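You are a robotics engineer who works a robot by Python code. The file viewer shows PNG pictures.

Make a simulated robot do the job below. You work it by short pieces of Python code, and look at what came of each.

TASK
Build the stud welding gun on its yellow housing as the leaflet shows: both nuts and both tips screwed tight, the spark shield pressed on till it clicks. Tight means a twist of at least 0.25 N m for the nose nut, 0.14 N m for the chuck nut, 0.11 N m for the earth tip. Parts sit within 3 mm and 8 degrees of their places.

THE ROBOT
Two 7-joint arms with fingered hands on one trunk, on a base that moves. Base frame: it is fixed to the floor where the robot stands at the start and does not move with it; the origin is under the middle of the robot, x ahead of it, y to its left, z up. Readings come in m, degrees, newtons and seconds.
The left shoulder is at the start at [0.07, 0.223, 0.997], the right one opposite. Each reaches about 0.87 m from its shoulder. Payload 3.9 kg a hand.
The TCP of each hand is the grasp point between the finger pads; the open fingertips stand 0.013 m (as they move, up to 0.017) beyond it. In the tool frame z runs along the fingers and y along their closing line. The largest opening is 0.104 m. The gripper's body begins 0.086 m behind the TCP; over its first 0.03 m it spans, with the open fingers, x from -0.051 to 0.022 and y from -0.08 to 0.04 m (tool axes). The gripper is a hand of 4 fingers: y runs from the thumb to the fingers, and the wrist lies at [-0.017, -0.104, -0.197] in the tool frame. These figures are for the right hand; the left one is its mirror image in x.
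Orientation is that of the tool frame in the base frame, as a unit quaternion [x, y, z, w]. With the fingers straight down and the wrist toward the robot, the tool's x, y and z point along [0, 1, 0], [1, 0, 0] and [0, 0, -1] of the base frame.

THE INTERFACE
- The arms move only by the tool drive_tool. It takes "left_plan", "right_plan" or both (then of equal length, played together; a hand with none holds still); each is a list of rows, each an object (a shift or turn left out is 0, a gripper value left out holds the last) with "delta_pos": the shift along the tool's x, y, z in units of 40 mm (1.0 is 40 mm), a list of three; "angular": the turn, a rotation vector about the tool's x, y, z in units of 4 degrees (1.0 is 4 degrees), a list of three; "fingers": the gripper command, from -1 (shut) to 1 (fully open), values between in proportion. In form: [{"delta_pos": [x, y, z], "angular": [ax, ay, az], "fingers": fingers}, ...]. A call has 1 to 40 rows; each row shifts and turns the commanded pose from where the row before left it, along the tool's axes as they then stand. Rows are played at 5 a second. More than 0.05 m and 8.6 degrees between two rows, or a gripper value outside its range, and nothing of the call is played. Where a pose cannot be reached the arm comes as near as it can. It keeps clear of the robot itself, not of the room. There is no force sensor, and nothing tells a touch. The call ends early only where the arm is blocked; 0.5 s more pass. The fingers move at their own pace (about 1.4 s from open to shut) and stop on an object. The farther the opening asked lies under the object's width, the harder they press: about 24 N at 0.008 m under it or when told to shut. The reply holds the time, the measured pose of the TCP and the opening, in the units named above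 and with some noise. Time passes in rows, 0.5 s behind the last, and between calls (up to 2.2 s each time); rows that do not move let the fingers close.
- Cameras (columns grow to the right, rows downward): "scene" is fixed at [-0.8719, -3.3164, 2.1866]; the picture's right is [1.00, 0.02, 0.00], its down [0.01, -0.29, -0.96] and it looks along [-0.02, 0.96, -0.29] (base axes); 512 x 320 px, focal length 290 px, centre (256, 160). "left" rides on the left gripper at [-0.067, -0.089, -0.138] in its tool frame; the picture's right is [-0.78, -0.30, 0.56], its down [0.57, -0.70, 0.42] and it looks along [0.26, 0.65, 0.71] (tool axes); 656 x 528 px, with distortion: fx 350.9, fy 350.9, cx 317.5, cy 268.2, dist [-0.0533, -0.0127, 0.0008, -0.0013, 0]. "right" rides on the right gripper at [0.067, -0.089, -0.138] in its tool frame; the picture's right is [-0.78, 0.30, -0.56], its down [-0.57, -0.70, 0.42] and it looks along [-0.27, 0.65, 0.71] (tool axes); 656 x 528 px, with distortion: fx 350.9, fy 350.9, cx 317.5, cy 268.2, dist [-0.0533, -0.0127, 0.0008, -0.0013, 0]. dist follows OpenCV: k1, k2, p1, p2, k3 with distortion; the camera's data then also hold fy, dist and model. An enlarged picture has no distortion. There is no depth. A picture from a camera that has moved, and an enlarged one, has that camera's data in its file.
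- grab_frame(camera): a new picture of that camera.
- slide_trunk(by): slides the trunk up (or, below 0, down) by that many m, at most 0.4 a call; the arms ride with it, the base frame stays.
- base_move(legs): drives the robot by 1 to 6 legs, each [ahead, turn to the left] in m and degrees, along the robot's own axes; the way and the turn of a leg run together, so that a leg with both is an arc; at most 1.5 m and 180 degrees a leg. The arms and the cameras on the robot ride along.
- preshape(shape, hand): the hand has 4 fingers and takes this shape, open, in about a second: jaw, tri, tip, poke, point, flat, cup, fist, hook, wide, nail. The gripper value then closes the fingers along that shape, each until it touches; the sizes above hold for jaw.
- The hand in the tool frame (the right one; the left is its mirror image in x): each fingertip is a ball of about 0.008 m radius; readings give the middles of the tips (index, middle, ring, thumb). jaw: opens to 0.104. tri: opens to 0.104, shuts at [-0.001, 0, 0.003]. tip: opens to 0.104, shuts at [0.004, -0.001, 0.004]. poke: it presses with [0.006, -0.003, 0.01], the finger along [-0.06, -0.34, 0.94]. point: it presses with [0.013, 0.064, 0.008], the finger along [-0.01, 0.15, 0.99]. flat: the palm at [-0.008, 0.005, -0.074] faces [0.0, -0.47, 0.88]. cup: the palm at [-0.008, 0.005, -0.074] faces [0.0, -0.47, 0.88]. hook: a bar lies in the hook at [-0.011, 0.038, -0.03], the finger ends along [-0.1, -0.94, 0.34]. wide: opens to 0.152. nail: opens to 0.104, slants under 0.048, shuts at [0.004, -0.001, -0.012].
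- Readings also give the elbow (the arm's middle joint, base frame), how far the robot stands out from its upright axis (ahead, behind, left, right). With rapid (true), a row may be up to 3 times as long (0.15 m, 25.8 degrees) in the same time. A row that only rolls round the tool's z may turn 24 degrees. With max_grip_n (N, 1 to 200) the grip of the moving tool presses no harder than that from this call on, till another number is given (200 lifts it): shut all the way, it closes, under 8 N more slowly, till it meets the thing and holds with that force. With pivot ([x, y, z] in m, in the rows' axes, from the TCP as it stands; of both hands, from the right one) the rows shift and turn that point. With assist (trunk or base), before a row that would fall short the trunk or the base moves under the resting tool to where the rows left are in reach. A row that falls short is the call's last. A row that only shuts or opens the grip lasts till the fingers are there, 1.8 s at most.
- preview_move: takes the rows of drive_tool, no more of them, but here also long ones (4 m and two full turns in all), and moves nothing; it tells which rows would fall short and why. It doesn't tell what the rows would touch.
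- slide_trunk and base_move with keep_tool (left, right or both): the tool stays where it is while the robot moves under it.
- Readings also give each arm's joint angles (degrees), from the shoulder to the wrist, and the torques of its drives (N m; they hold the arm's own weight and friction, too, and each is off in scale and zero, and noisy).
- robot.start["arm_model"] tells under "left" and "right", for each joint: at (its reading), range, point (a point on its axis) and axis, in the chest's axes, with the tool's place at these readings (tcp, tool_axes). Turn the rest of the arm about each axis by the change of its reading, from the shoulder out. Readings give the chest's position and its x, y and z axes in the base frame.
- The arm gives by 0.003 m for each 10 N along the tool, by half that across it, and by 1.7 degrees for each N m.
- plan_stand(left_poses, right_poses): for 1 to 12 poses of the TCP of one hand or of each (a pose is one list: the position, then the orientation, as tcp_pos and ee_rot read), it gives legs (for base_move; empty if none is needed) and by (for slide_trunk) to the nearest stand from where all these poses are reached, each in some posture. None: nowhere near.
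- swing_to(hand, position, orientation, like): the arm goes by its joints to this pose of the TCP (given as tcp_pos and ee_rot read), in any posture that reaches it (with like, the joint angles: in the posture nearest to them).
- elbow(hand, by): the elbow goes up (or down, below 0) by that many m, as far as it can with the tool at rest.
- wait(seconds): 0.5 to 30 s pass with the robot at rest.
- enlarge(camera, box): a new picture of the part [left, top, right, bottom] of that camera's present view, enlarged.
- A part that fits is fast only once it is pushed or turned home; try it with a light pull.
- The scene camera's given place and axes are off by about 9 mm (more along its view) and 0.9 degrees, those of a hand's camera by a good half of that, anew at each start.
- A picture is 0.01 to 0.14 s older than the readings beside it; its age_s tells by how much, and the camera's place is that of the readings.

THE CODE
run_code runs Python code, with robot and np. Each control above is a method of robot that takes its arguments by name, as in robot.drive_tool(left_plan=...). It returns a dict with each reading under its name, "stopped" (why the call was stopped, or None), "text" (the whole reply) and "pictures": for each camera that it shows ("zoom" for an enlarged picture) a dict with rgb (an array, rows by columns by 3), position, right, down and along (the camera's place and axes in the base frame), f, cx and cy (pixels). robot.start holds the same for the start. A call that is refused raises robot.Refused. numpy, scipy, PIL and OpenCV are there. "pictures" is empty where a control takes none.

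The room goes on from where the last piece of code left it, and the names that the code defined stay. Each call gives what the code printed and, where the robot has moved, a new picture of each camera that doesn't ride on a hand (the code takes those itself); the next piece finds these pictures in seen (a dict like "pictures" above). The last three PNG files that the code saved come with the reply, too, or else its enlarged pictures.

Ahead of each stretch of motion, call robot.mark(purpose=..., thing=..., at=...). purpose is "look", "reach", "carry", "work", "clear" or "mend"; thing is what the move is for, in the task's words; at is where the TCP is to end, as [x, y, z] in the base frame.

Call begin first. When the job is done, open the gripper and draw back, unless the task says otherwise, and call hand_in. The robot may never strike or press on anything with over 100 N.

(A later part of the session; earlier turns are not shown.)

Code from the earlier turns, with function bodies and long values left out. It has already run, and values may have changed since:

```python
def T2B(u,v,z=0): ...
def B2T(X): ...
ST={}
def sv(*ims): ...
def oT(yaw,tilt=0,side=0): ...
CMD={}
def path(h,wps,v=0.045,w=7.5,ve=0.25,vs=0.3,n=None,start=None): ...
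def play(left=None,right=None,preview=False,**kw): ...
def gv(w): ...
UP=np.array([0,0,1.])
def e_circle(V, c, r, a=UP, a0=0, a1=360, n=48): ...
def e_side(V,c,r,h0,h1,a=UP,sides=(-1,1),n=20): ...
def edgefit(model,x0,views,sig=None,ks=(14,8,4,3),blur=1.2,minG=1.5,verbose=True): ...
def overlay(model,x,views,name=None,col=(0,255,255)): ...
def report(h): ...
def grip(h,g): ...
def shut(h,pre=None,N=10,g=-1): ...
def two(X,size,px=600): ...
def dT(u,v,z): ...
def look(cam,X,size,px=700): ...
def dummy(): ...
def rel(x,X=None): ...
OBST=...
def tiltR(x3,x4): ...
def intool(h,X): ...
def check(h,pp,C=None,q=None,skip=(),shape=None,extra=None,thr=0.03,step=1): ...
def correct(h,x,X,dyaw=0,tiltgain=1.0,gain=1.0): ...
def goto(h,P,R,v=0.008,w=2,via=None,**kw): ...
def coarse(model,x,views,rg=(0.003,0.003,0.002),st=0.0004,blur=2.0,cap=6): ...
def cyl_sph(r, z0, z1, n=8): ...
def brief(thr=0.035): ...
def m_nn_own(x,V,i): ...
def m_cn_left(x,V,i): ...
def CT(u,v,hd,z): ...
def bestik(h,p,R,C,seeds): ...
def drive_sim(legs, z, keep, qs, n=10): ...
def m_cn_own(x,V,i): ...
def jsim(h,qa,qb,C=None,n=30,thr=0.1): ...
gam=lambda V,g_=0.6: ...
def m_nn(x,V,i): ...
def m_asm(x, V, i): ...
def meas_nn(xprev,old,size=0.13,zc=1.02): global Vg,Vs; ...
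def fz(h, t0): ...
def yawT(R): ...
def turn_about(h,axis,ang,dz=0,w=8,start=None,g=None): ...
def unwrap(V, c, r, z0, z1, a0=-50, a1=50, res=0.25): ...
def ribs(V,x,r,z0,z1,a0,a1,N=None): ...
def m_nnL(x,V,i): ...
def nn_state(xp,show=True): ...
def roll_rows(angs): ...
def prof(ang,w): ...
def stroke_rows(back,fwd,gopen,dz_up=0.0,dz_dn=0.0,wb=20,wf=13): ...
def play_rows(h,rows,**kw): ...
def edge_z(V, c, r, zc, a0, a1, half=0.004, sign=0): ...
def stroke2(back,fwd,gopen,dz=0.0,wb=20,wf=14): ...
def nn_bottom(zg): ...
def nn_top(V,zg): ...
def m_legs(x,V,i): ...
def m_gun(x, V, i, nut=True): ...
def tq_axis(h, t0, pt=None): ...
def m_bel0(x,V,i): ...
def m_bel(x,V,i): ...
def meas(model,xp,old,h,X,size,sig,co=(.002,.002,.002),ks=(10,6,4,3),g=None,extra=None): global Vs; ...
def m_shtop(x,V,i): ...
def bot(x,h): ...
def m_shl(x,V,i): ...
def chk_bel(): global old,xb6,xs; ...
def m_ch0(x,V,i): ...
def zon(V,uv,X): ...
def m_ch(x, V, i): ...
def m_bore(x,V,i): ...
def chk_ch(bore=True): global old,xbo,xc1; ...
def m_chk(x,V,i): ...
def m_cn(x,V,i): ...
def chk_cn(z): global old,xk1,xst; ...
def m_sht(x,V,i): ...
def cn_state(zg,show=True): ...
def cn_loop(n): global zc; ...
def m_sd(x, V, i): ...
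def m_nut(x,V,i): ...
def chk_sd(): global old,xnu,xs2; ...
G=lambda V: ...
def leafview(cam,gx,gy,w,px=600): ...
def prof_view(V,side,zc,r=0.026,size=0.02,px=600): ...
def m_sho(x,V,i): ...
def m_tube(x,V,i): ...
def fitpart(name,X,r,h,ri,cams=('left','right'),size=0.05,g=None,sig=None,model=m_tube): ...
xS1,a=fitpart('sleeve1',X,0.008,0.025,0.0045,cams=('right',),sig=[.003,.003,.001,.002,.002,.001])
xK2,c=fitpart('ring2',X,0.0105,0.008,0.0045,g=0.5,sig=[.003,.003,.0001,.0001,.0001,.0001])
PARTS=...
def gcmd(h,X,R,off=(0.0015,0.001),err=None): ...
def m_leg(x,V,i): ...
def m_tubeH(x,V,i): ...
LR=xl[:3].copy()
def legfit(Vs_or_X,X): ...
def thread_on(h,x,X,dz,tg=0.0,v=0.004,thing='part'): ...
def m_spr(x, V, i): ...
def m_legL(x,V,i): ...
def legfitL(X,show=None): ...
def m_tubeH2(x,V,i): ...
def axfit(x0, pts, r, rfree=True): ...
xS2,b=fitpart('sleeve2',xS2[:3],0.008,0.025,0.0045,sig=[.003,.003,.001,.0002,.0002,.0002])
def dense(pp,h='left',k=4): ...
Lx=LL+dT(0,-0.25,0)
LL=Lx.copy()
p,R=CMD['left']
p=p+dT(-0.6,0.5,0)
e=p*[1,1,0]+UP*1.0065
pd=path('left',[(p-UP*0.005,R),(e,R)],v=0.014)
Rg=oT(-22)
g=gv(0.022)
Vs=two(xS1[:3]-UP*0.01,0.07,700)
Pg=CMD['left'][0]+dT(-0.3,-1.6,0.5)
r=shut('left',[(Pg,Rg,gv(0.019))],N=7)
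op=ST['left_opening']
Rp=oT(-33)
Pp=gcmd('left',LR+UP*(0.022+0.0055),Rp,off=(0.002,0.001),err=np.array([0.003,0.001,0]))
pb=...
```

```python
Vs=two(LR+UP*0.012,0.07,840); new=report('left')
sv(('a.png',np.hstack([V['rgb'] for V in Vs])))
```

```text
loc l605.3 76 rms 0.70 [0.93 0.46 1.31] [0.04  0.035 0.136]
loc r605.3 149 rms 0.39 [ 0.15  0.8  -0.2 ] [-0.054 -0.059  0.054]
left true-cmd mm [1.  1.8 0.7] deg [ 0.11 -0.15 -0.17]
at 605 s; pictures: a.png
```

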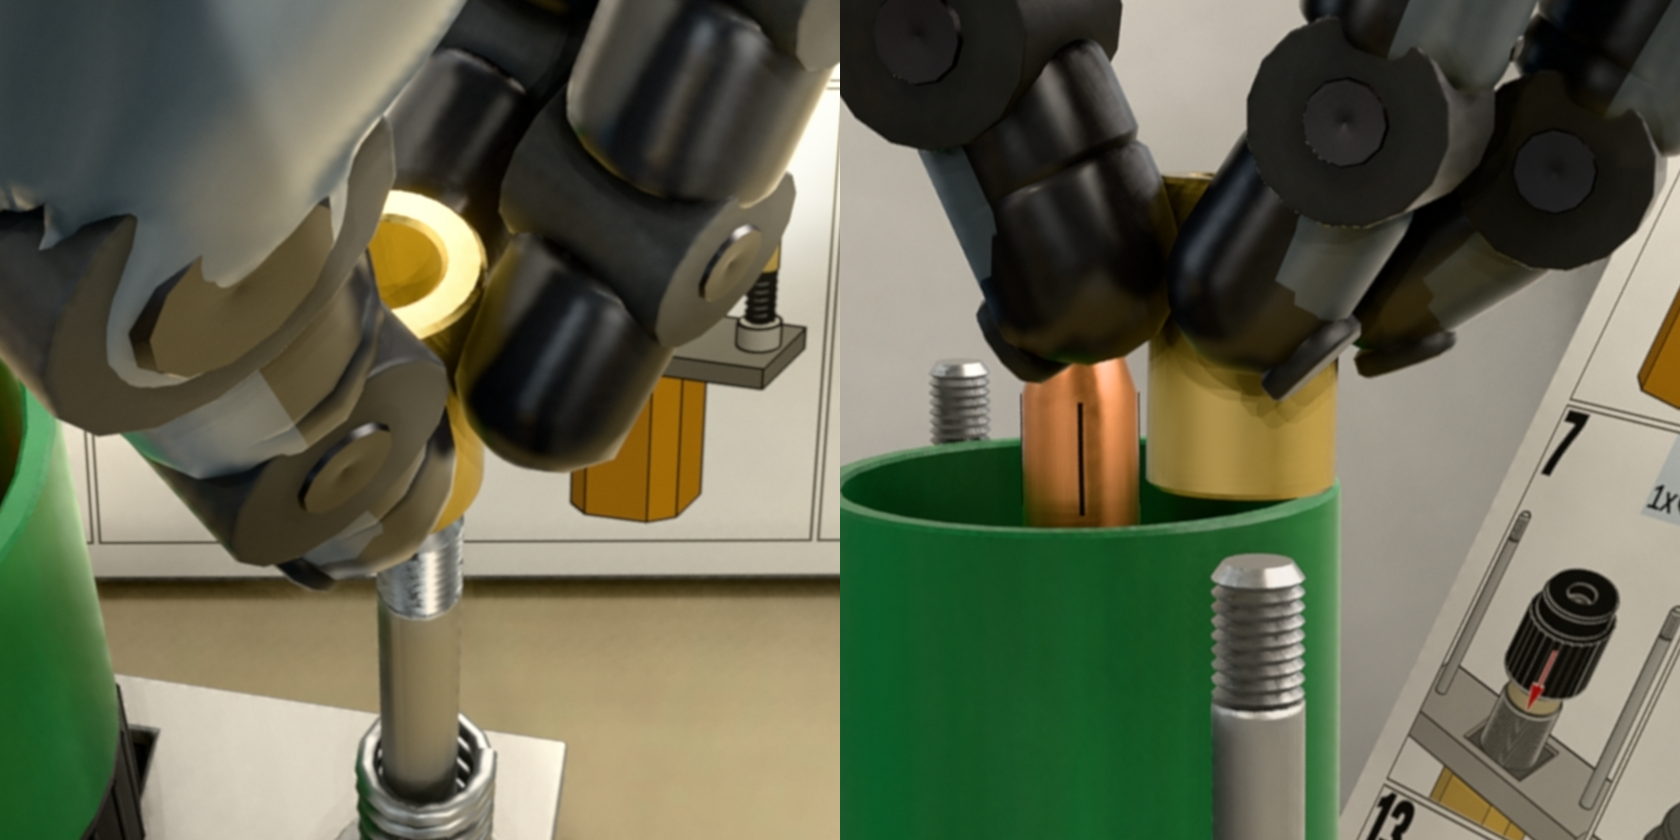

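```python
def m_slv(x,V,i):
    a=tiltR(x[3],x[4])[:,2]; c=x[:3]; r,h,ri=x[5:8]; t=c+a*h
    if V['cam']=='left': return [e_circle(V,t,r-0.0001,a,95,185,14),e_circle(V,t,r-0.0005,a,20,80,8),e_circle(V,c+a*0.0004,r,a,35,85,12)]+e_side(V,c,r,h*0.03,h*0.15,a,sides=(1,),n=6)
    return [e_circle(V,c,r-0.0002,a,-80,80,24)]+e_side(V,c,r,h*0.04,h*0.36,a,n=16)
zb=zon(Vs[1],(402,486),LR+dT(-1,2,0))
x=axfit(np.r_[LR[:2],zb,0,0],[(Vs[0],488,265,1),(Vs[0],484,468,1),(Vs[1],308,360,-1),(Vs[1],305,475,-1),(Vs[1],497,380,1),(Vs[1],495,478,1)],0.008)
x=np.r_[x,0.008,0.025,0.0045]; rel(x,LR)
x=edgefit(m_slv,x,Vs,sig=[.002,.002,.002,.05,.05,0,0,0],ks=(6,4,3)); Lx=legfit(None,LR); rel(x,Lx); print('in tool',(intool('left',x[:3])*1000).round(1),(intool('left',x[:3]+tiltR(x[3],x[4])[:,2]*0.018)*1000).round(1))
sv(('a.png',overlay(lambda y,V,i:m_slv(y,V,i)+m_leg(np.r_[Lx,0,0],V,i),x,Vs)))
```

```text
res mm [-0.01  0.01  0.05 -0.05 -0.02  0.02] r 7.98
part-target T mm [-0.8  2.4  6.1] tilt [1.6 0.7]
Traceback (most recent call last):
  File "code334", line 8, in <module>
    x=edgefit(m_slv,x,Vs,sig=[.002,.002,.002,.05,.05,0,0,0],ks=(6,4,3)); Lx=legfit(None,LR); rel(x,Lx); print('in tool',(intool('left',x[:3])*1000).round(1),(intool('left',x[:3]+tiltR(x[3],x[4])[:,2]*0.018)*1000).round(1))
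  File "code27", line 39, in edgefit
    x[fr_]=least_squares(f,x[fr_],loss='cauchy',f_scale=max(0.8,k/6),x_scale=sig[fr_]).x
                           ~^^^^^
IndexError: boolean index did not match indexed array along axis 0; size of axis is 9 but size of corresponding boolean axis is 8
at 605 s; pictures: none, as the robot has not moved
```

```python
x=np.r_[x[:5],0.008,0.025,0.0045]
x=edgefit(m_slv,x,Vs,sig=[.002,.002,.002,.05,.05,0,0,0],ks=(6,4,3)); Lx=legfit(None,LR); rel(x,Lx); print('in tool',(intool('left',x[:3])*1000).round(1),(intool('left',x[:3]+tiltR(x[3],x[4])[:,2]*0.018)*1000).round(1))
sv(('a.png',overlay(lambda y,V,i:m_slv(y,V,i)+m_leg(np.r_[Lx,0,0],V,i),x,Vs)))
```

```text
fit inliers 0.59 med px 0.37
leg [ 0.1385 -0.4578  1.0532]
part-target T mm [-0.7  2.5  6.2] tilt [1.2 0.2]
in tool [ 4.3  0.9 21.9] [4.7 1.2 3.9]
at 605 s; pictures: a.png
```

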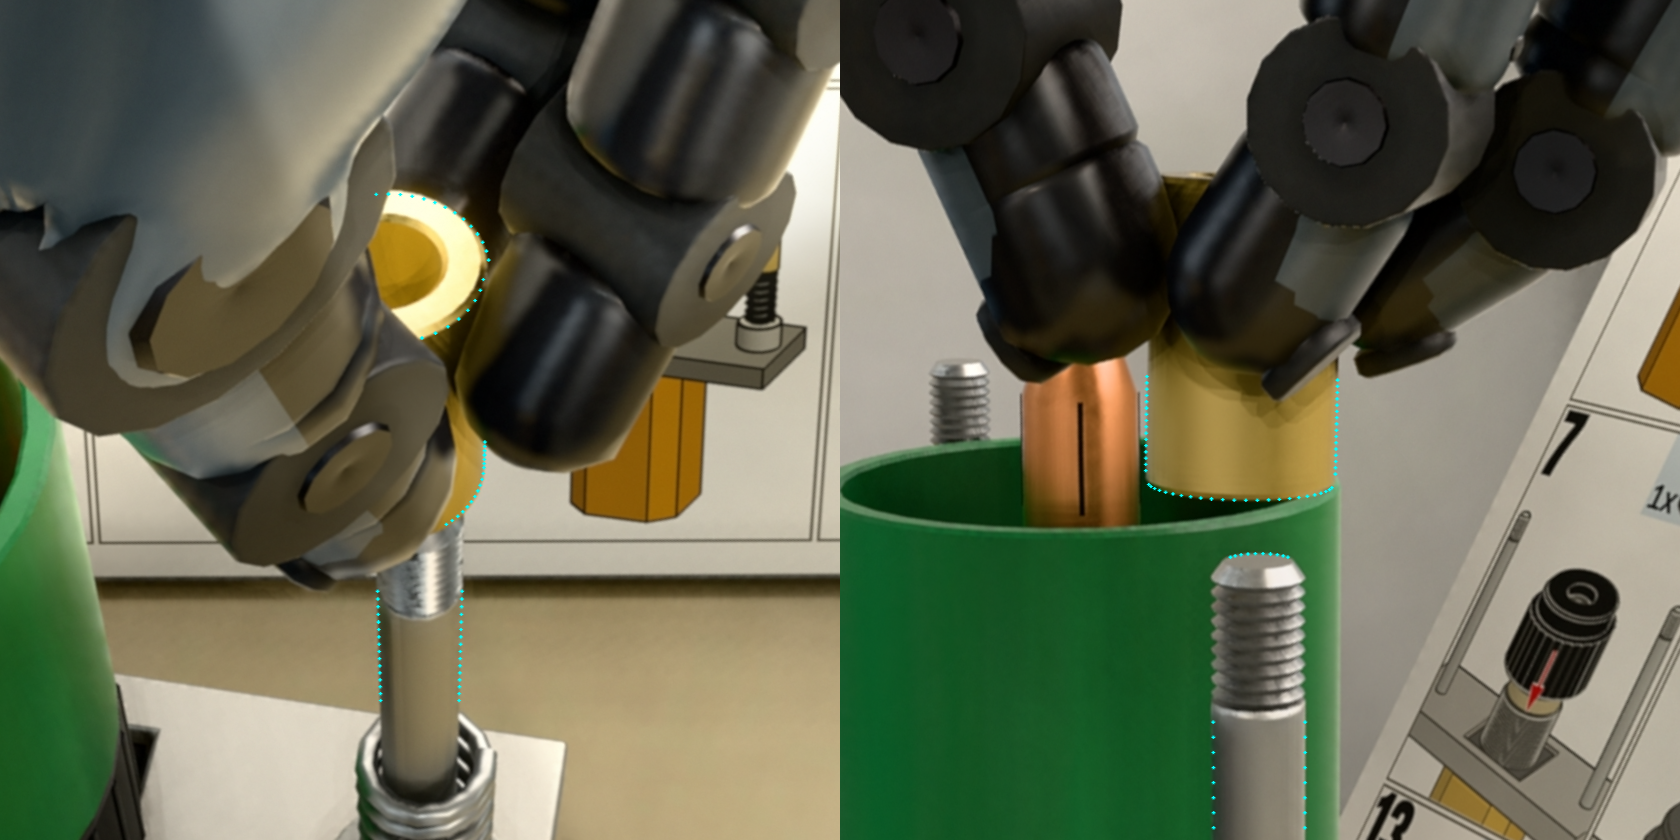

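```python
P_,R_=correct('left',x,LR+UP*0.002,tiltgain=0.8)
robot.mark(purpose='carry',thing='brass sleeve',at=list(map(float,P_)))
goto('left',P_,R_); old=new; print(ST['left_fingertips']); dummy()
```

```text
left t 606.0 T [ 0.1341 -0.4615  1.0762] err mm [ 0.1  1.5 -0.2] deg [ 0.31  0.01 -0.2 ] open 0.0059 q [54.2, 46.6, -87.0, 128.3, 17.5, -67.3, 75.1] elb [ 0.03 -0.04  1.31]
[[-0.0064, 0.0041, 0.0033], [0.0111, 0.0122, 0.004], [0.0303, -0.0054, -0.0637], [-0.0002, -0.0119, 0.0031]]
at 606 s; pictures: scene, n.png
```

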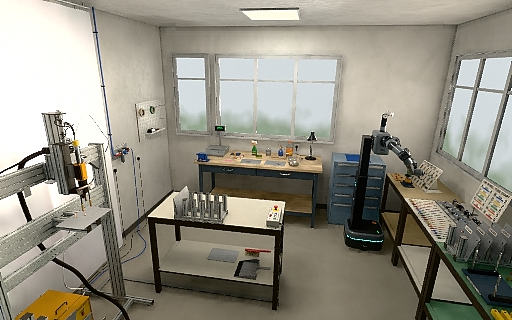

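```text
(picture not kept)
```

```python
x,new=meas(m_slv,x,old,'left',LR+UP*0.010,0.06,[.002,.002,.002,.03,.03,0,0,0],co=(.001,.001,.001),ks=(6,4,3),extra=lambda V,i:m_leg(np.r_[LR,0,0],V,i)); Lx=legfit(None,LR); rel(x,Lx)
```

```text
loc l606.0 66 rms 0.70 [-0.04 -0.11 -0.34] [0.038 0.031 0.021]
loc r606.0 146 rms 0.43 [-0.01  0.91 -0.05] [-0.063 -0.055  0.05 ]
left true-cmd mm [1.8 1.9 0.5] deg [ 0.17  0.01 -0.16]
fit inliers 0.62 med px 0.50
part-target T mm [6.000e-01 3.000e-01 1.055e+03] tilt [ 0.6 -0.1]
in tool [ 4.3  0.8 21.9]
leg [ 0.1385 -0.4578  1.0533]
part-target T mm [0.6 0.3 1.7] tilt [ 0.6 -0.1]
at 606 s; pictures: a.png
```

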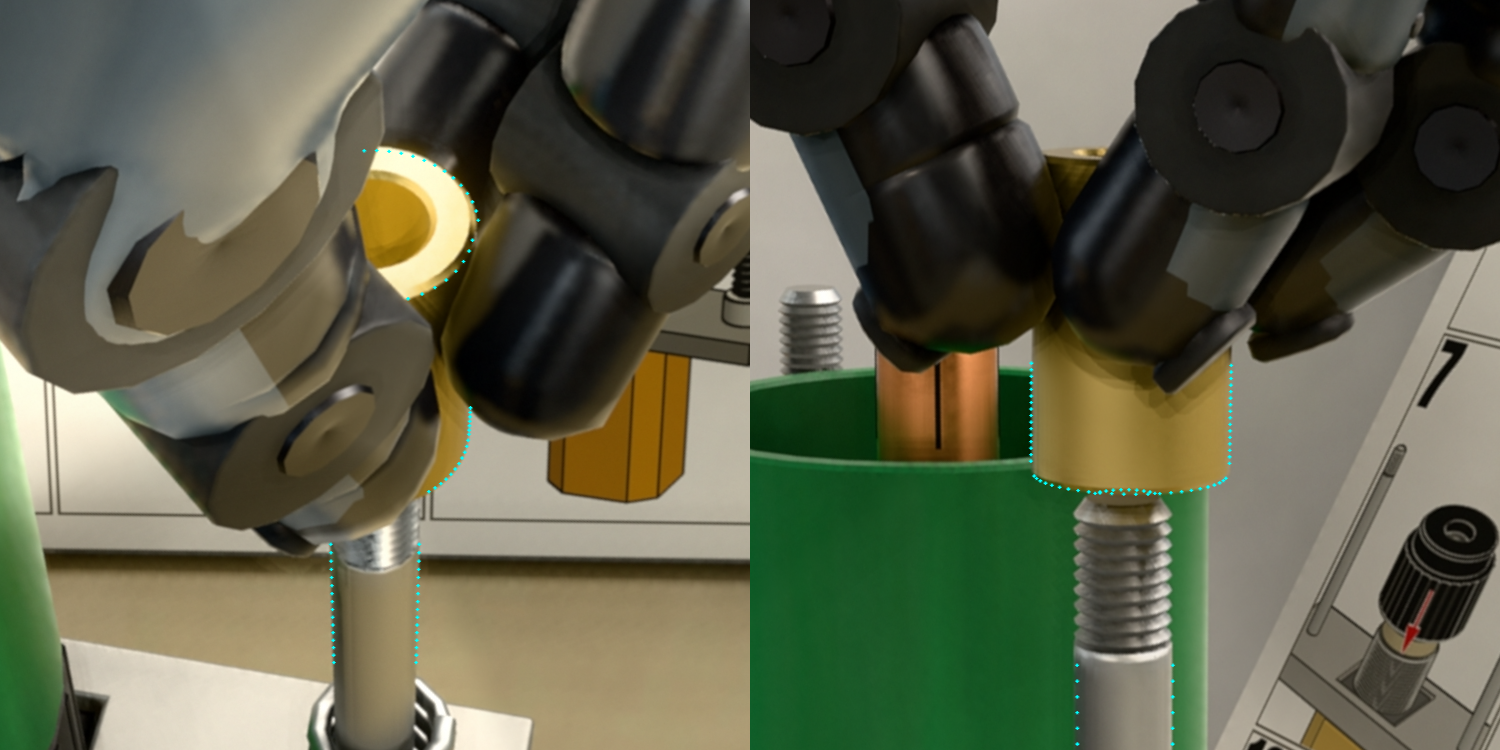

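```python
t0=np.array(ST['left_joint torques']); old=new; f0=np.array(ST['left_fingertips'])
thread_on('left',x,LR,0.008,thing='brass sleeve'); F=fz('left',t0); f1=np.array(ST['left_fingertips']); print(F,(f1-f0).round(4).tolist()); dummy()
```

```text
left t 607.1 T [ 0.1345 -0.4626  1.0659] err mm [ 0.9  0.6 -2.5] deg [ 0.31  0.01 -0.2 ] open 0.0059 q [53.5, 45.9, -87.5, 127.1, 16.3, -66.7, 75.2] elb [ 0.02 -0.05  1.31]
[-1.   2.2  1.5] [[0.0, 0.0, 0.0], [0.0, 0.0, 0.0], [0.0, 0.0, 0.0], [0.0, 0.0, 0.0]]
at 607 s; pictures: scene, n.png
```

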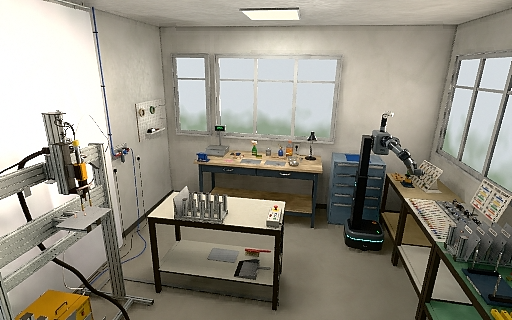

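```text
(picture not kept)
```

```python
x,new=meas(m_slv,x,old,'left',LR+UP*0.004,0.06,[.002,.002,.002,.03,.03,0,0,0],co=(.001,.001,.002),ks=(6,4,3),extra=lambda V,i:m_leg(np.r_[LR,0,0],V,i)); rel(x,LR)
```

```text
loc l607.1 60 rms 0.72 [ 0.36 -0.08  0.36] [0.059 0.04  0.084]
left true-cmd mm [ 2.2  1.  -0. ] deg [ 0.16  0.01 -0.16]
fit inliers 0.59 med px 0.16
part-target T mm [ 4.0000e-01 -6.0000e-01  1.0465e+03] tilt [ 0.9 -0.6]
in tool [ 4.4  0.6 22. ]
part-target T mm [ 0.4 -0.6 -6.7] tilt [ 0.9 -0.6]
at 607 s; pictures: a.png
```

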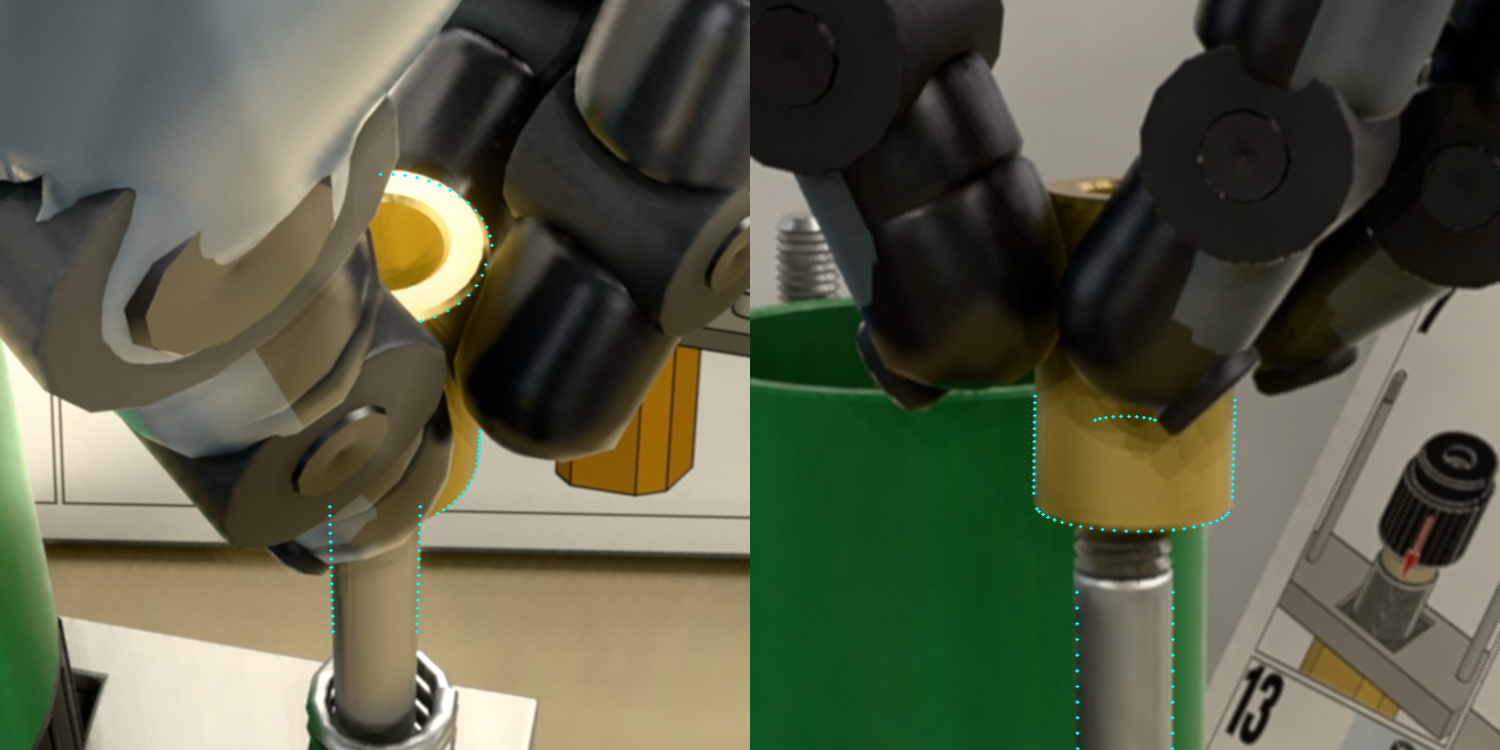

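```python
p,R=CMD['left']; p=p+dT(-0.4,0.5,0); e=p*[1,1,0]+UP*1.032
pd=path('left',[(p-UP*0.005,R),(e,R)],v=0.012)
Rg=oT(-4); Pg=gcmd('left',xS2[:3]*[1,1,0]+UP*0.8835,Rg,off=(0.0012,0.0005),err=np.array([0.0025,0.0002,0.0007]))
g=gv(0.023)
pb=path('left',[(e*[1,1,0]+UP*1.062,R),(e*[1,1,0]+UP*1.079+dT(6,3,0),R),(T2B(0.185,-0.41,1.087),None),(T2B(0.188,-0.31,1.08),None),(T2B(0.125,-0.09,0.98),Rg),(Pg+UP*0.05,Rg),(Pg+UP*0.02,Rg),(Pg,Rg)],v=0.036,start=(e,R),ve=0.15)
pb=[(a,b,g) for i,(a,b,_) in enumerate(pb)]
check('left',dense(pd[-1:]+pb),skip=('sl2',),thr=None); print(len(pb),brief(0.025)); print([B2T(a).round(3).tolist() for a,_,_ in pb])
if check.ok and min(v[0] for v in check.res.values())>0.002:
    robot.mark(purpose='carry',thing='brass sleeve',at=list(map(float,e)))
    t0=np.array(ST['left_joint torques']); play(left=pd); print(fz('left',t0),ST['left_fingertips'])
    robot.mark(purpose='clear',thing='brass sleeve',at=list(map(float,e+UP*0.045)))
    play(left=grip('left',g))
    robot.mark(purpose='reach',thing='second brass sleeve',at=list(map(float,pb[-1][0])))
    play(left=pb)
dummy()
```

```text
20 ({'table': (19, 'hand0'), 'board': (8, 'hand0'), 'legR': (6, 'hand4'), 'chuck': (16, 'hand11'), 'shield': (20, 'hand12'), 'tip2': (5, 'hand0'), 'tip2c': (9, 'hand0')}, True, 10)
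[[0.133, -0.463, 1.042], [0.134, -0.463, 1.065], [0.153, -0.449, 1.083], [0.177, -0.425, 1.087], [0.188, -0.393, 1.087], [0.191, -0.359, 1.085], [0.19, -0.325, 1.082], [0.185, -0.291, 1.077], [0.178, -0.259, 1.069], [0.17, -0.227, 1.058], [0.161, -0.197, 1.045], [0.152, -0.168, 1.029], [0.142, -0.139, 1.013], [0.133, -0.112, 0.995], [0.123, -0.085, 0.976], [0.112, -0.058, 0.957], [0.105, -0.043, 0.929], [0.105, -0.043, 0.903], [0.105, -0.043, 0.888], [0.105, -0.043, 0.883]]
left t 608.7 T [ 0.1328 -0.4622  1.0309] err mm [-0.4  0.6 -1.1] deg [ 0.31  0.01 -0.2 ] open 0.0059 q [51.1, 44.3, -90.3, 122.7, 11.8, -63.4, 76.5] elb [ 0.02 -0.05  1.29]
[ 1.2 -0.6 -0.7] [[-0.0064, 0.0041, 0.0033], [0.0111, 0.0122, 0.004], [0.0303, -0.0054, -0.0637], [-0.0002, -0.0119, 0.0031]]
left t 610.1 T [ 0.1328 -0.4621  1.0312] err mm [-0.4  0.7 -0.8] deg [ 0.05  0.02 -0.35] open 0.022 q [51.1, 44.4, -90.3, 122.7, 11.8, -63.4, 76.5] elb [ 0.02 -0.05  1.29]
left t 614.5 T [ 0.1071 -0.0414  0.8835] err mm [2.2 1.8 0.7] deg [ 0.09  0.07 -0.07] open 0.0222 q [3.9, 82.4, -67.9, 98.9, -38.1, -18.5, 122.8] elb [-0.18  0.09  1.35]
at 614 s; pictures: scene, n.png
```

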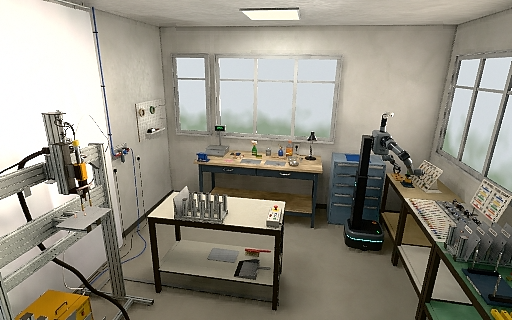

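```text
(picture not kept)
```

```python
Vs=two(xS2[:3]-UP*0.01,0.07,700); new=report('left'); print('in tool',(intool('left',xS2[:3])*1000).round(1))
Va=look('right',LR-UP*0.045,0.13,700)
sv(('a.png',np.hstack([overlay(m_tube,xS2,Vs),Va['rgb']])))
```

```text
leaflet not in view
loc r614.5 151 rms 0.40 [-0.04  0.93 -0.03] [-0.067 -0.061  0.049]
left true-cmd mm [1.4 1.9 0.5] deg [-0.    0.02  0.09]
in tool [-0.2  2.  -3.1]
at 614 s; pictures: none, as the robot has not moved
```

```python
sv(('b.png',overlay(m_tube,xS2,Vs)),('c.png',Va['rgb']))
```

```text
at 614 s; pictures: b.png, c.png
```

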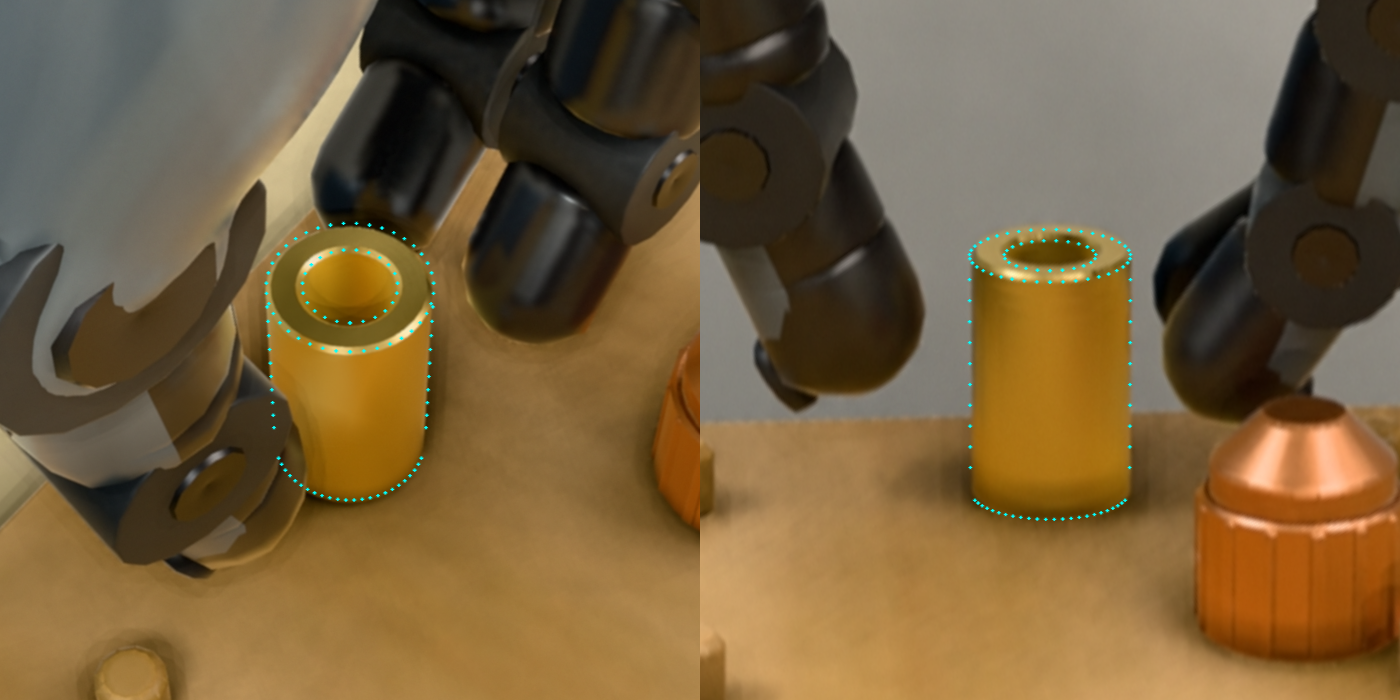

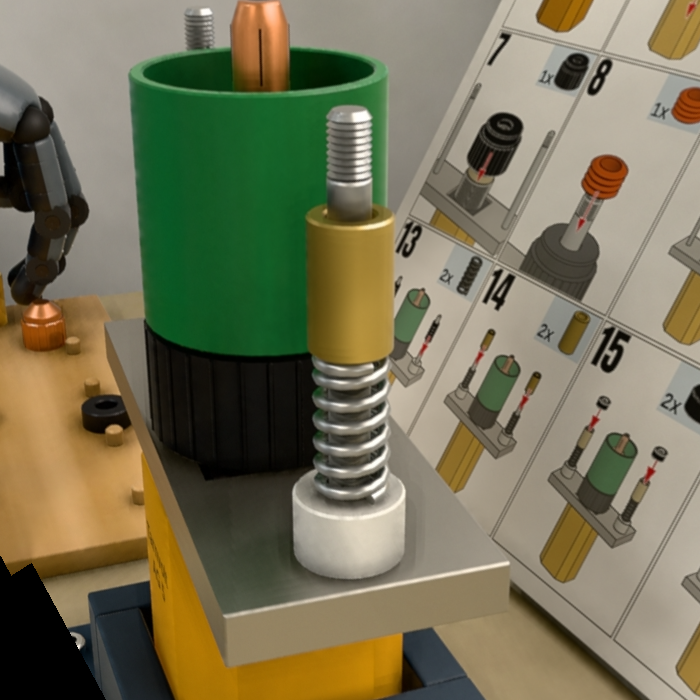

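```python
Pg=CMD['left'][0].copy()
robot.mark(purpose='reach',thing='second brass sleeve',at=list(map(float,Pg)))
r=shut('left',None,N=7)
op=ST['left_opening']
Rp=oT(-11); Pp=gcmd('left',LL+UP*(0.022+0.005),Rp,off=(0.001,0.0015),err=np.array([0.0015,0.0015,0]))
pb=path('left',[(Pg+UP*0.03,Rg),(T2B(0.125,-0.10,0.99),None),(T2B(0.16,-0.22,1.065),None),(T2B(0.158,-0.30,1.089),Rp),(Pp+UP*0.006,Rp),(Pp,Rp)],v=0.04)
check('left',dense(pb),skip=('sl2','board','table'),extra=cyl_sph(0.008,0,0.022),thr=None); print(len(pb),brief(0.02))
if 0.004<op<0.016 and not r.get('stopped') and check.ok and min(v[0] for v in check.res.values())>0.002:
    OBST.pop('sl2')
    robot.mark(purpose='carry',thing='second brass sleeve',at=list(map(float,Pp)))
    play(left=pb); print(ST['left_fingertips'])
dummy()
```

```text
left t 615.6 T [ 0.1073 -0.0412  0.8837] err mm [2.4 1.9 0.9] deg [ 0.16 -0.02 -0.07] open 0.0076 q [4.0, 82.5, -67.9, 98.9, -38.1, -18.5, 122.8] elb [-0.18  0.09  1.35]
tips [[-8.3, 11.1, 4.4], [12.0, 8.6, 3.4], [30.0, -7.1, -55.4], [0.2, -14.6, 2.4]]
13 ({'legL': (5, 'part'), 'tip2': (10, 'hand0'), 'tip2c': (10, 'hand0')}, True, 4)
left t 618.6 T [ 0.1454 -0.3356  1.0799] err mm [ 3.   0.4 -0.3] deg [ 0.29 -0.22 -0.11] open 0.0057 q [43.1, 65.3, -80.9, 138.2, 12.8, -72.0, 86.9] elb [-0.04  0.03  1.33]
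[[-0.0081, 0.0109, 0.0036], [0.0105, 0.0089, 0.0046], [0.0306, -0.0055, -0.064], [0.0009, -0.0128, 0.003]]
at 619 s; pictures: scene, n.png
```

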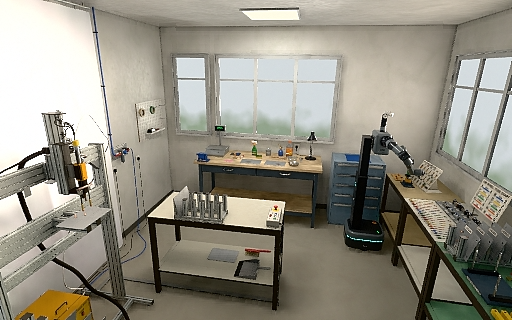

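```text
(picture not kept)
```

```python
Vs=two(LL+UP*0.010,0.06,750); new=report('left')
x=np.r_[new[0]+new[1]@np.array([0.001,0.0015,0.022]),0,0,0.008,0.025,0.0045]
x=coarse(m_slv,x,Vs,rg=(.004,.004,.002)); x=edgefit(m_slv,x,Vs,sig=[.002,.002,.002,.05,.05,0,0,0],ks=(10,6,4,3)); rel(x,LL); print('in tool',(intool('left',x[:3])*1000).round(1))
sv(('d.png',overlay(lambda y,V,i:m_slv(y,V,i)+m_legL(np.r_[LL,0,0],V,i),x,Vs)))
```

```text
loc l618.6 123 rms 0.75 [-0.98  0.18 -0.76] [-0.031  0.038  0.004]
loc r618.6 153 rms 0.42 [-0.06  0.84 -0.11] [-0.06  -0.066  0.051]
left true-cmd mm [2.6 1.5 0.9] deg [ 0.26 -0.24  0.  ]
fit inliers 0.51 med px 0.28
part-target T mm [ 0.7 -2.   5.4] tilt [2.2 2.2]
in tool [-1.3  1.5 22.6]
at 619 s; pictures: d.png
```

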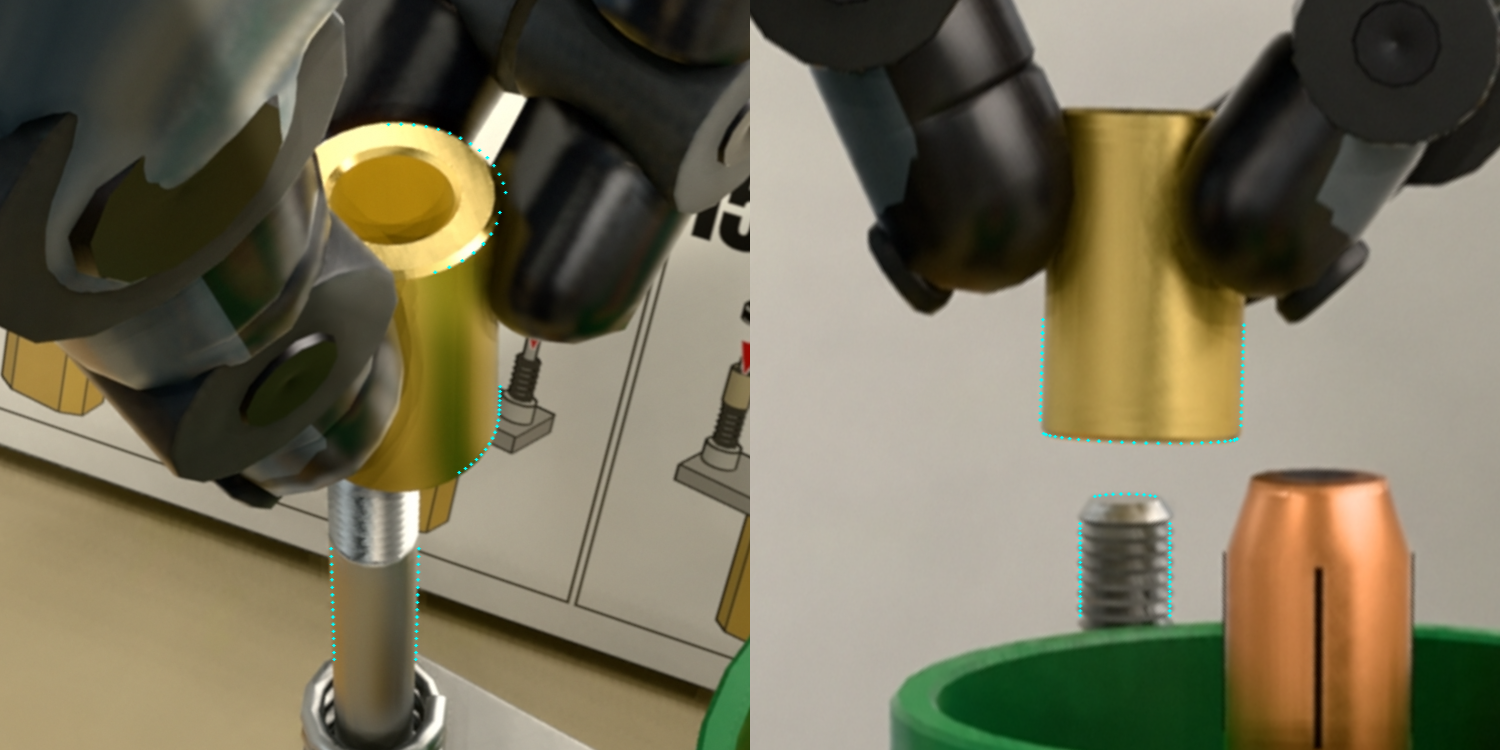

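```python
P_,R_=correct('left',x,LL+UP*0.002,tiltgain=1.0,dyaw=2)
robot.mark(purpose='carry',thing='second brass sleeve',at=list(map(float,P_)))
goto('left',P_,R_); old=new; print(ST['left_fingertips']); dummy()
```

```text
left t 619.6 T [ 0.1425 -0.3354  1.0756] err mm [ 1.6 -0.3 -1.2] deg [-0.14  0.2  -0.23] open 0.0057 q [42.3, 63.1, -82.4, 137.7, 8.8, -76.1, 88.7] elb [-0.04  0.03  1.32]
[[-0.0081, 0.0109, 0.0036], [0.0105, 0.0089, 0.0046], [0.0306, -0.0055, -0.064], [0.0009, -0.0128, 0.003]]
at 620 s; pictures: scene, n.png
```

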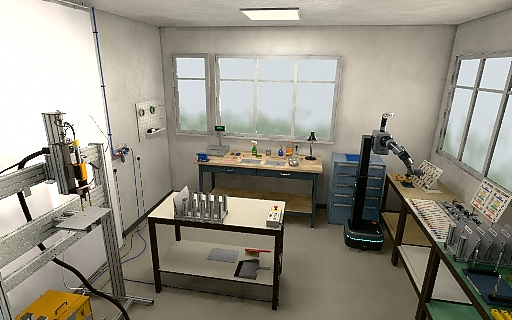

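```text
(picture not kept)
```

```python
x,new=meas(m_slv,x,old,'left',LL+UP*0.010,0.06,[.002,.002,.002,.03,.03,0,0,0],co=(.001,.001,.001),ks=(6,4,3),extra=lambda V,i:m_legL(np.r_[LL,0,0],V,i)); rel(x,LL)
```

```text
loc l619.6 132 rms 0.73 [-0.63 -0.38 -1.59] [-0.055 -0.169 -0.   ]
loc r619.6 151 rms 0.38 [ 0.03  0.89 -0.12] [-0.063 -0.057  0.051]
left true-cmd mm [ 1.3  1.3 -0.3] deg [-0.2   0.14 -0.16]
fit inliers 0.58 med px 0.31
part-target T mm [-1.4000e+00 -7.0000e-01  1.0539e+03] tilt [0.3 0.7]
in tool [-1.4  1.4 22.6]
part-target T mm [-1.4 -0.7  0.7] tilt [0.3 0.7]
at 620 s; pictures: a.png
```

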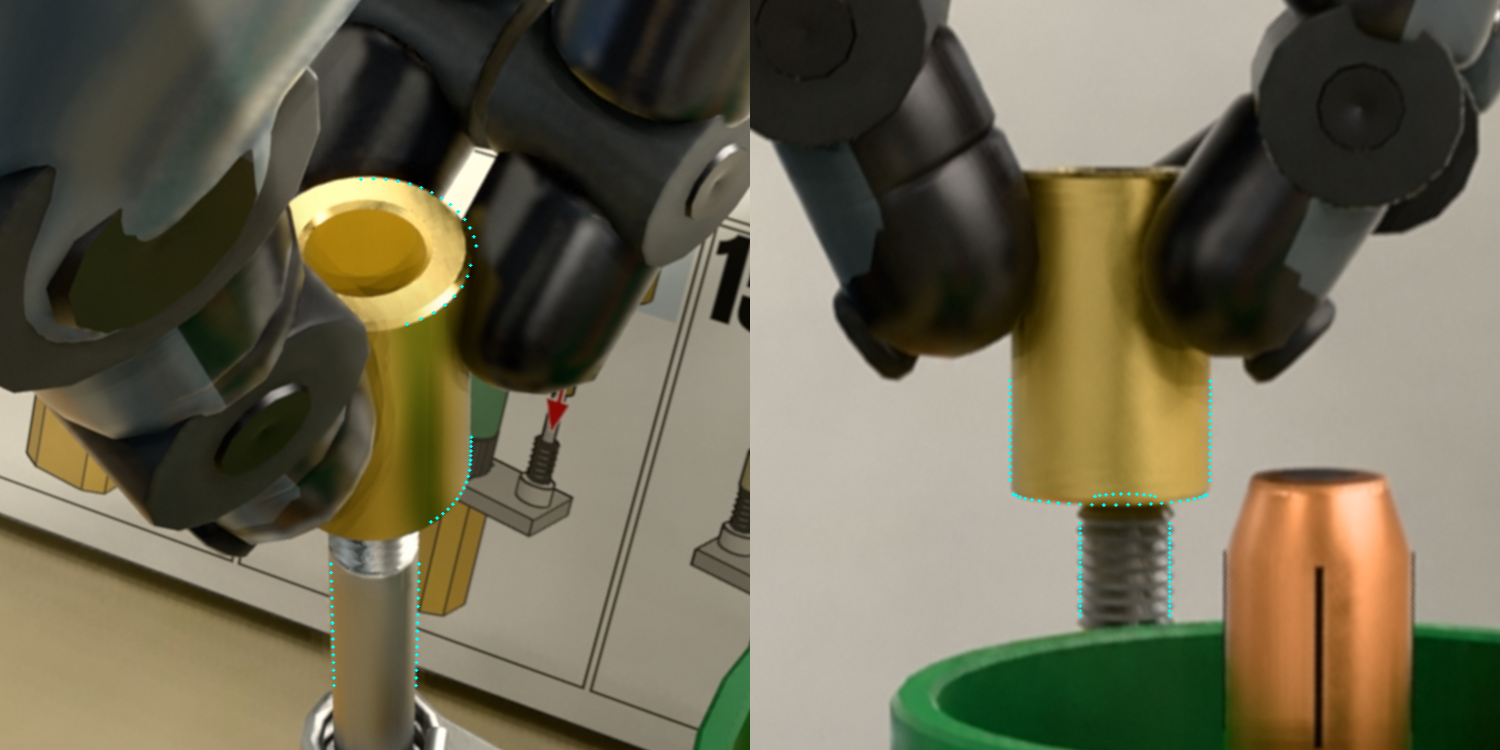

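```python
t0=np.array(ST['left_joint torques']); old=new; f0=np.array(ST['left_fingertips'])
P_,R_=correct('left',x,np.r_[LL[:2],x[2]],tiltgain=0); e=P_-UP*0.007
robot.mark(purpose='carry',thing='second brass sleeve',at=list(map(float,e)))
play(left=[(P_,R_,-1),(P_-UP*0.0006,R_,-1),(P_-UP*0.002,R_,-1),(P_-UP*0.0045,R_,-1),(e,R_,-1)])
F=fz('left',t0); f1=np.array(ST['left_fingertips']); print(F,(f1-f0).round(4).tolist())
for nm in ('ring1','ring2'):
  u,v=PARTS[nm][:2]
  for yaw in (20,10,0,-10,-20,-30,-40,-50,-60,-70):
    pp=[(gcmd('left',T2B(u,v,0.874),oT(yaw),err=np.zeros(3)),oT(yaw),gv(0.024))]; check('left',pp,skip=(nm,'board','table'),thr=None); print(nm,yaw,brief(0.012))
dummy()
```

```text
left t 620.8 T [ 0.1438 -0.3346  1.0684] err mm [ 1.5 -0.1 -1.4] deg [-0.23  0.14 -0.33] open 0.0058 q [41.8, 62.6, -82.7, 136.6, 8.0, -75.3, 88.7] elb [-0.04  0.03  1.32]
[ 1.5 -1.1 -0.6] [[0.0, 0.0, 0.0], [-0.0003, 0.0004, -0.001], [0.0, 0.0, 0.0], [0.0, 0.0, 0.0]]
ring1 20 ({'peg4': (7, 'hand11')}, True, 32)
ring1 10 ({'peg4': (5, 'hand11')}, True, 33)
ring1 0 ({'peg4': (2, 'hand11')}, True, 34)
ring1 -10 ({'peg4': (-1, 'hand11')}, True, 36)
ring1 -20 ({'peg4': (-3, 'hand11')}, True, 39)
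ring1 -30 ({'peg4': (-5, 'hand11')}, True, 42)
ring1 -40 ({'peg4': (-6, 'hand11')}, True, 44)
ring1 -50 ({'peg4': (-5, 'hand11')}, True, 45)
ring1 -60 ({'peg0': (10, 'hand0'), 'peg4': (-3, 'hand11')}, True, 46)
ring1 -70 ({'peg0': (7, 'hand0'), 'peg4': (0, 'hand11')}, True, 48)
ring2 20 ({'peg3': (9, 'hand11'), 'peg7': (11, 'hand4')}, True, 37)
ring2 10 ({'peg3': (12, 'hand11')}, True, 38)
ring2 0 ({}, True, 39)
ring2 -10 ({'peg3': (9, 'hand0')}, True, 40)
ring2 -20 ({'peg3': (6, 'hand0')}, True, 42)
ring2 -30 ({'peg3': (3, 'hand0')}, True, 45)
ring2 -40 ({'peg3': (-1, 'hand0'), 'peg7': (12, 'hand11')}, True, 47)
ring2 -50 ({'peg3': (-3, 'hand0'), 'peg7': (8, 'hand11')}, True, 49)
ring2 -60 ({'peg3': (-5, 'hand0'), 'peg7': (4, 'hand11')}, True, 51)
ring2 -70 ({'peg3': (-5, 'hand0'), 'peg7': (1, 'hand11')}, True, 42)
at 621 s; pictures: scene, n.png
```

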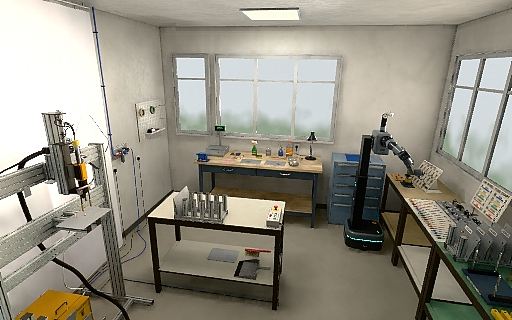

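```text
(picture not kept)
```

```python
x,new=meas(m_slv,x,old,'left',LL+UP*0.006,0.06,[.002,.002,.002,.03,.03,0,0,0],co=(.001,.001,.002),ks=(6,4,3),extra=lambda V,i:m_legL(np.r_[LL,0,0],V,i)); rel(x,LL)
```

```text
loc l620.8 130 rms 0.69 [0.41 0.25 0.08] [-0.082 -0.044  0.028]
loc r620.8 152 rms 0.44 [ 0.02  0.88 -0.09] [-0.059 -0.056  0.054]
left true-cmd mm [ 1.4  0.7 -0.7] deg [-0.23  0.13 -0.25]
fit inliers 0.57 med px 0.29
part-target T mm [ 6.0000e-01 -2.0000e-01  1.0468e+03] tilt [-0.8 -0.9]
in tool [-1.   1.7 22.3]
part-target T mm [ 0.6 -0.2 -6.4] tilt [-0.8 -0.9]
at 621 s; pictures: a.png
```

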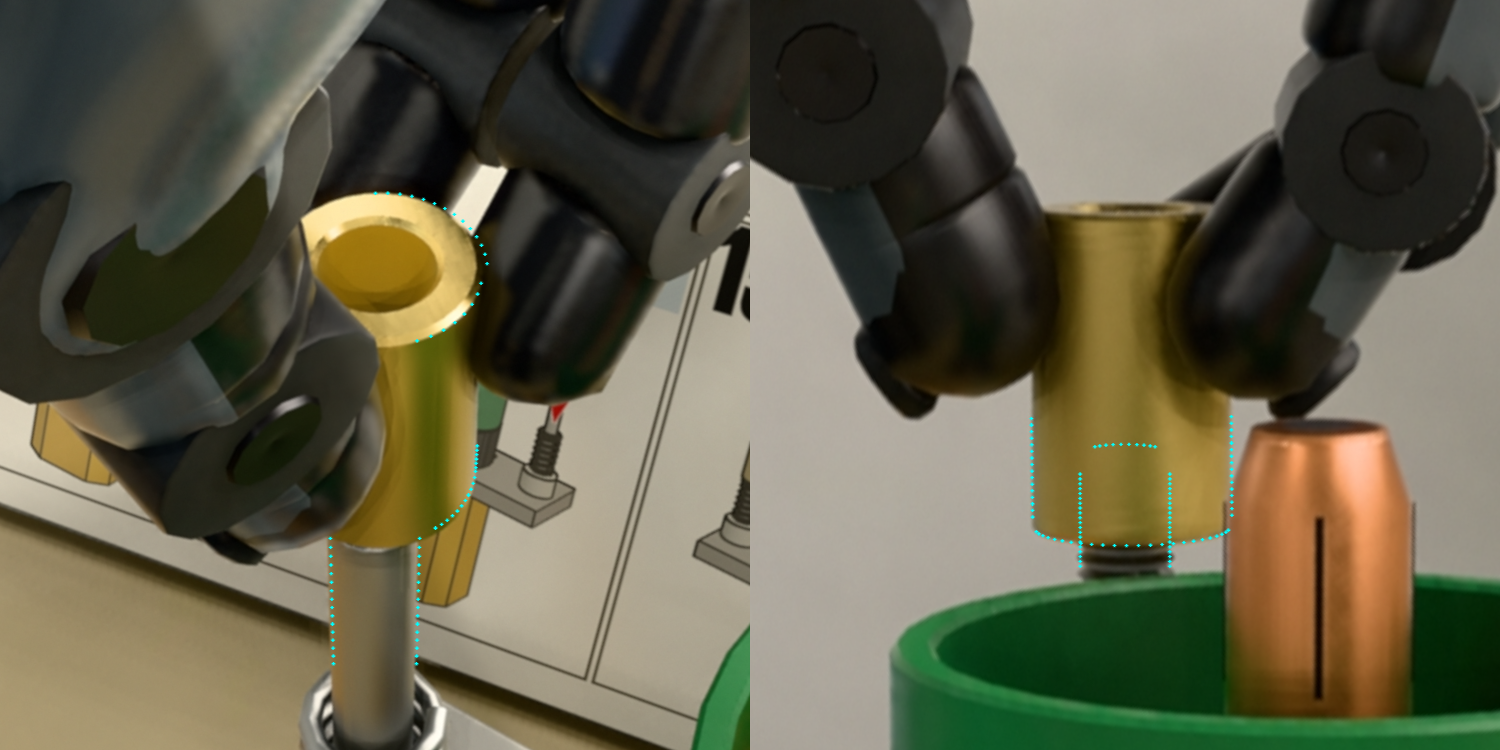

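```python
p,R=CMD['left']; p=p+dT(-0.4,0.2,0); e=p*[1,1,0]+UP*1.033
pd=path('left',[(p-UP*0.005,R),(e,R)],v=0.012)
Rg=oT(-5); Pg=gcmd('left',xK2[:3]*[1,1,0]+UP*0.8765,Rg,off=(0.001,0.001),err=np.array([0.0023,0.0005,0.0007]))
g=gv(0.023); g2=gv(0.026)
pb=path('left',[(e*[1,1,0]+UP*1.06,R),(e*[1,1,0]+UP*1.077+dT(1,6,0),R),(T2B(0.15,-0.27,1.065),None),(T2B(0.14,-0.195,0.98),Rg),(Pg+UP*0.05,Rg),(Pg+UP*0.02,Rg),(Pg,Rg)],v=0.036,start=(e,R),ve=0.15)
pb=[(a,b,g if i<4 else g2) for i,(a,b,_) in enumerate(pb)]
check('left',dense(pd[-1:]+pb),skip=('ring2','board'),thr=None); print(len(pb),brief(0.025)); print([B2T(a).round(3).tolist() for a,_,_ in pb])
if check.ok and min(v[0] for v in check.res.values())>0.002:
    robot.mark(purpose='carry',thing='second brass sleeve',at=list(map(float,e)))
    t0=np.array(ST['left_joint torques']); play(left=pd); print(fz('left',t0),ST['left_fingertips'])
    robot.mark(purpose='clear',thing='second brass sleeve',at=list(map(float,e+UP*0.045)))
    play(left=grip('left',g))
    robot.mark(purpose='reach',thing='black ring',at=list(map(float,pb[-1][0])))
    play(left=pb)
dummy()
```

```text
12 ({'table': (12, 'hand0'), 'legL': (7, 'hand4'), 'shield': (14, 'hand1'), 'ring1': (19, 'hand11'), 'peg3': (10, 'hand0'), 'peg7': (20, 'hand4')}, True, 5)
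[[0.142, -0.335, 1.044], [0.142, -0.334, 1.067], [0.147, -0.306, 1.074], [0.15, -0.271, 1.066], [0.147, -0.242, 1.046], [0.144, -0.219, 1.02], [0.141, -0.2, 0.99], [0.138, -0.184, 0.958], [0.137, -0.176, 0.924], [0.137, -0.176, 0.897], [0.137, -0.176, 0.881], [0.137, -0.176, 0.876]]
left t 622.5 T [ 0.1445 -0.3328  1.0332] err mm [2.9 1.3 0.2] deg [-0.14  0.2  -0.23] open 0.0059 q [40.0, 60.5, -85.5, 131.6, 3.6, -72.3, 90.2] elb [-0.04  0.02  1.3 ]
[ 1.3 -1.7 -1.6] [[-0.0081, 0.0109, 0.0036], [0.0102, 0.0093, 0.0036], [0.0306, -0.0055, -0.064], [0.0009, -0.0128, 0.003]]
left t 624.0 T [ 0.1446 -0.3326  1.0329] err mm [ 3.   1.5 -0.1] deg [-0.14  0.2  -0.23] open 0.0221 q [39.9, 60.5, -85.5, 131.6, 3.6, -72.2, 90.2] elb [-0.04  0.02  1.3 ]
left t 626.9 T [ 0.139  -0.1753  0.8764] err mm [2.3 0.7 0.6] deg [ 0.18  0.14 -0.22] open 0.0254 q [20.0, 68.6, -82.1, 105.4, -16.9, -38.1, 103.2] elb [-0.12  0.06  1.3 ]
at 627 s; pictures: scene, n.png
```

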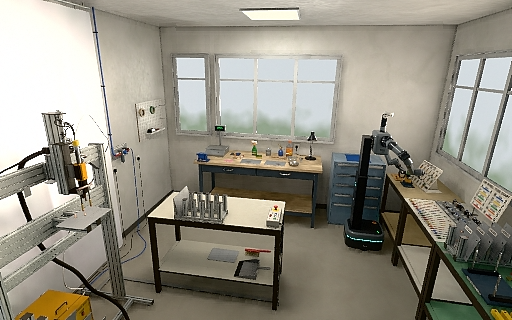

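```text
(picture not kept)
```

```python
Vs=[gam(V,0.6) for V in two(xK2[:3],0.07,700)]; new=report('left'); print('in tool',(intool('left',xK2[:3])*1000).round(1),ST['left_fingertips'])
sv(('e.png',overlay(m_tube,xK2,Vs)))
```

```text
loc l626.9 83 rms 0.48 [-0.08 -0.4   0.49] [ 0.059 -0.007  0.012]
loc r626.9 157 rms 0.43 [-0.03  0.83 -0.09] [-0.064 -0.057  0.048]
left true-cmd mm [1.6 0.8 1.2] deg [ 0.16  0.12 -0.11]
in tool [0.8 1.8 7.7] [[-0.0085, 0.0211, 0.0034], [0.0112, 0.0194, 0.0037], [0.0299, -0.0067, -0.0535], [-0.0005, -0.0217, 0.0031]]
at 627 s; pictures: e.png
```

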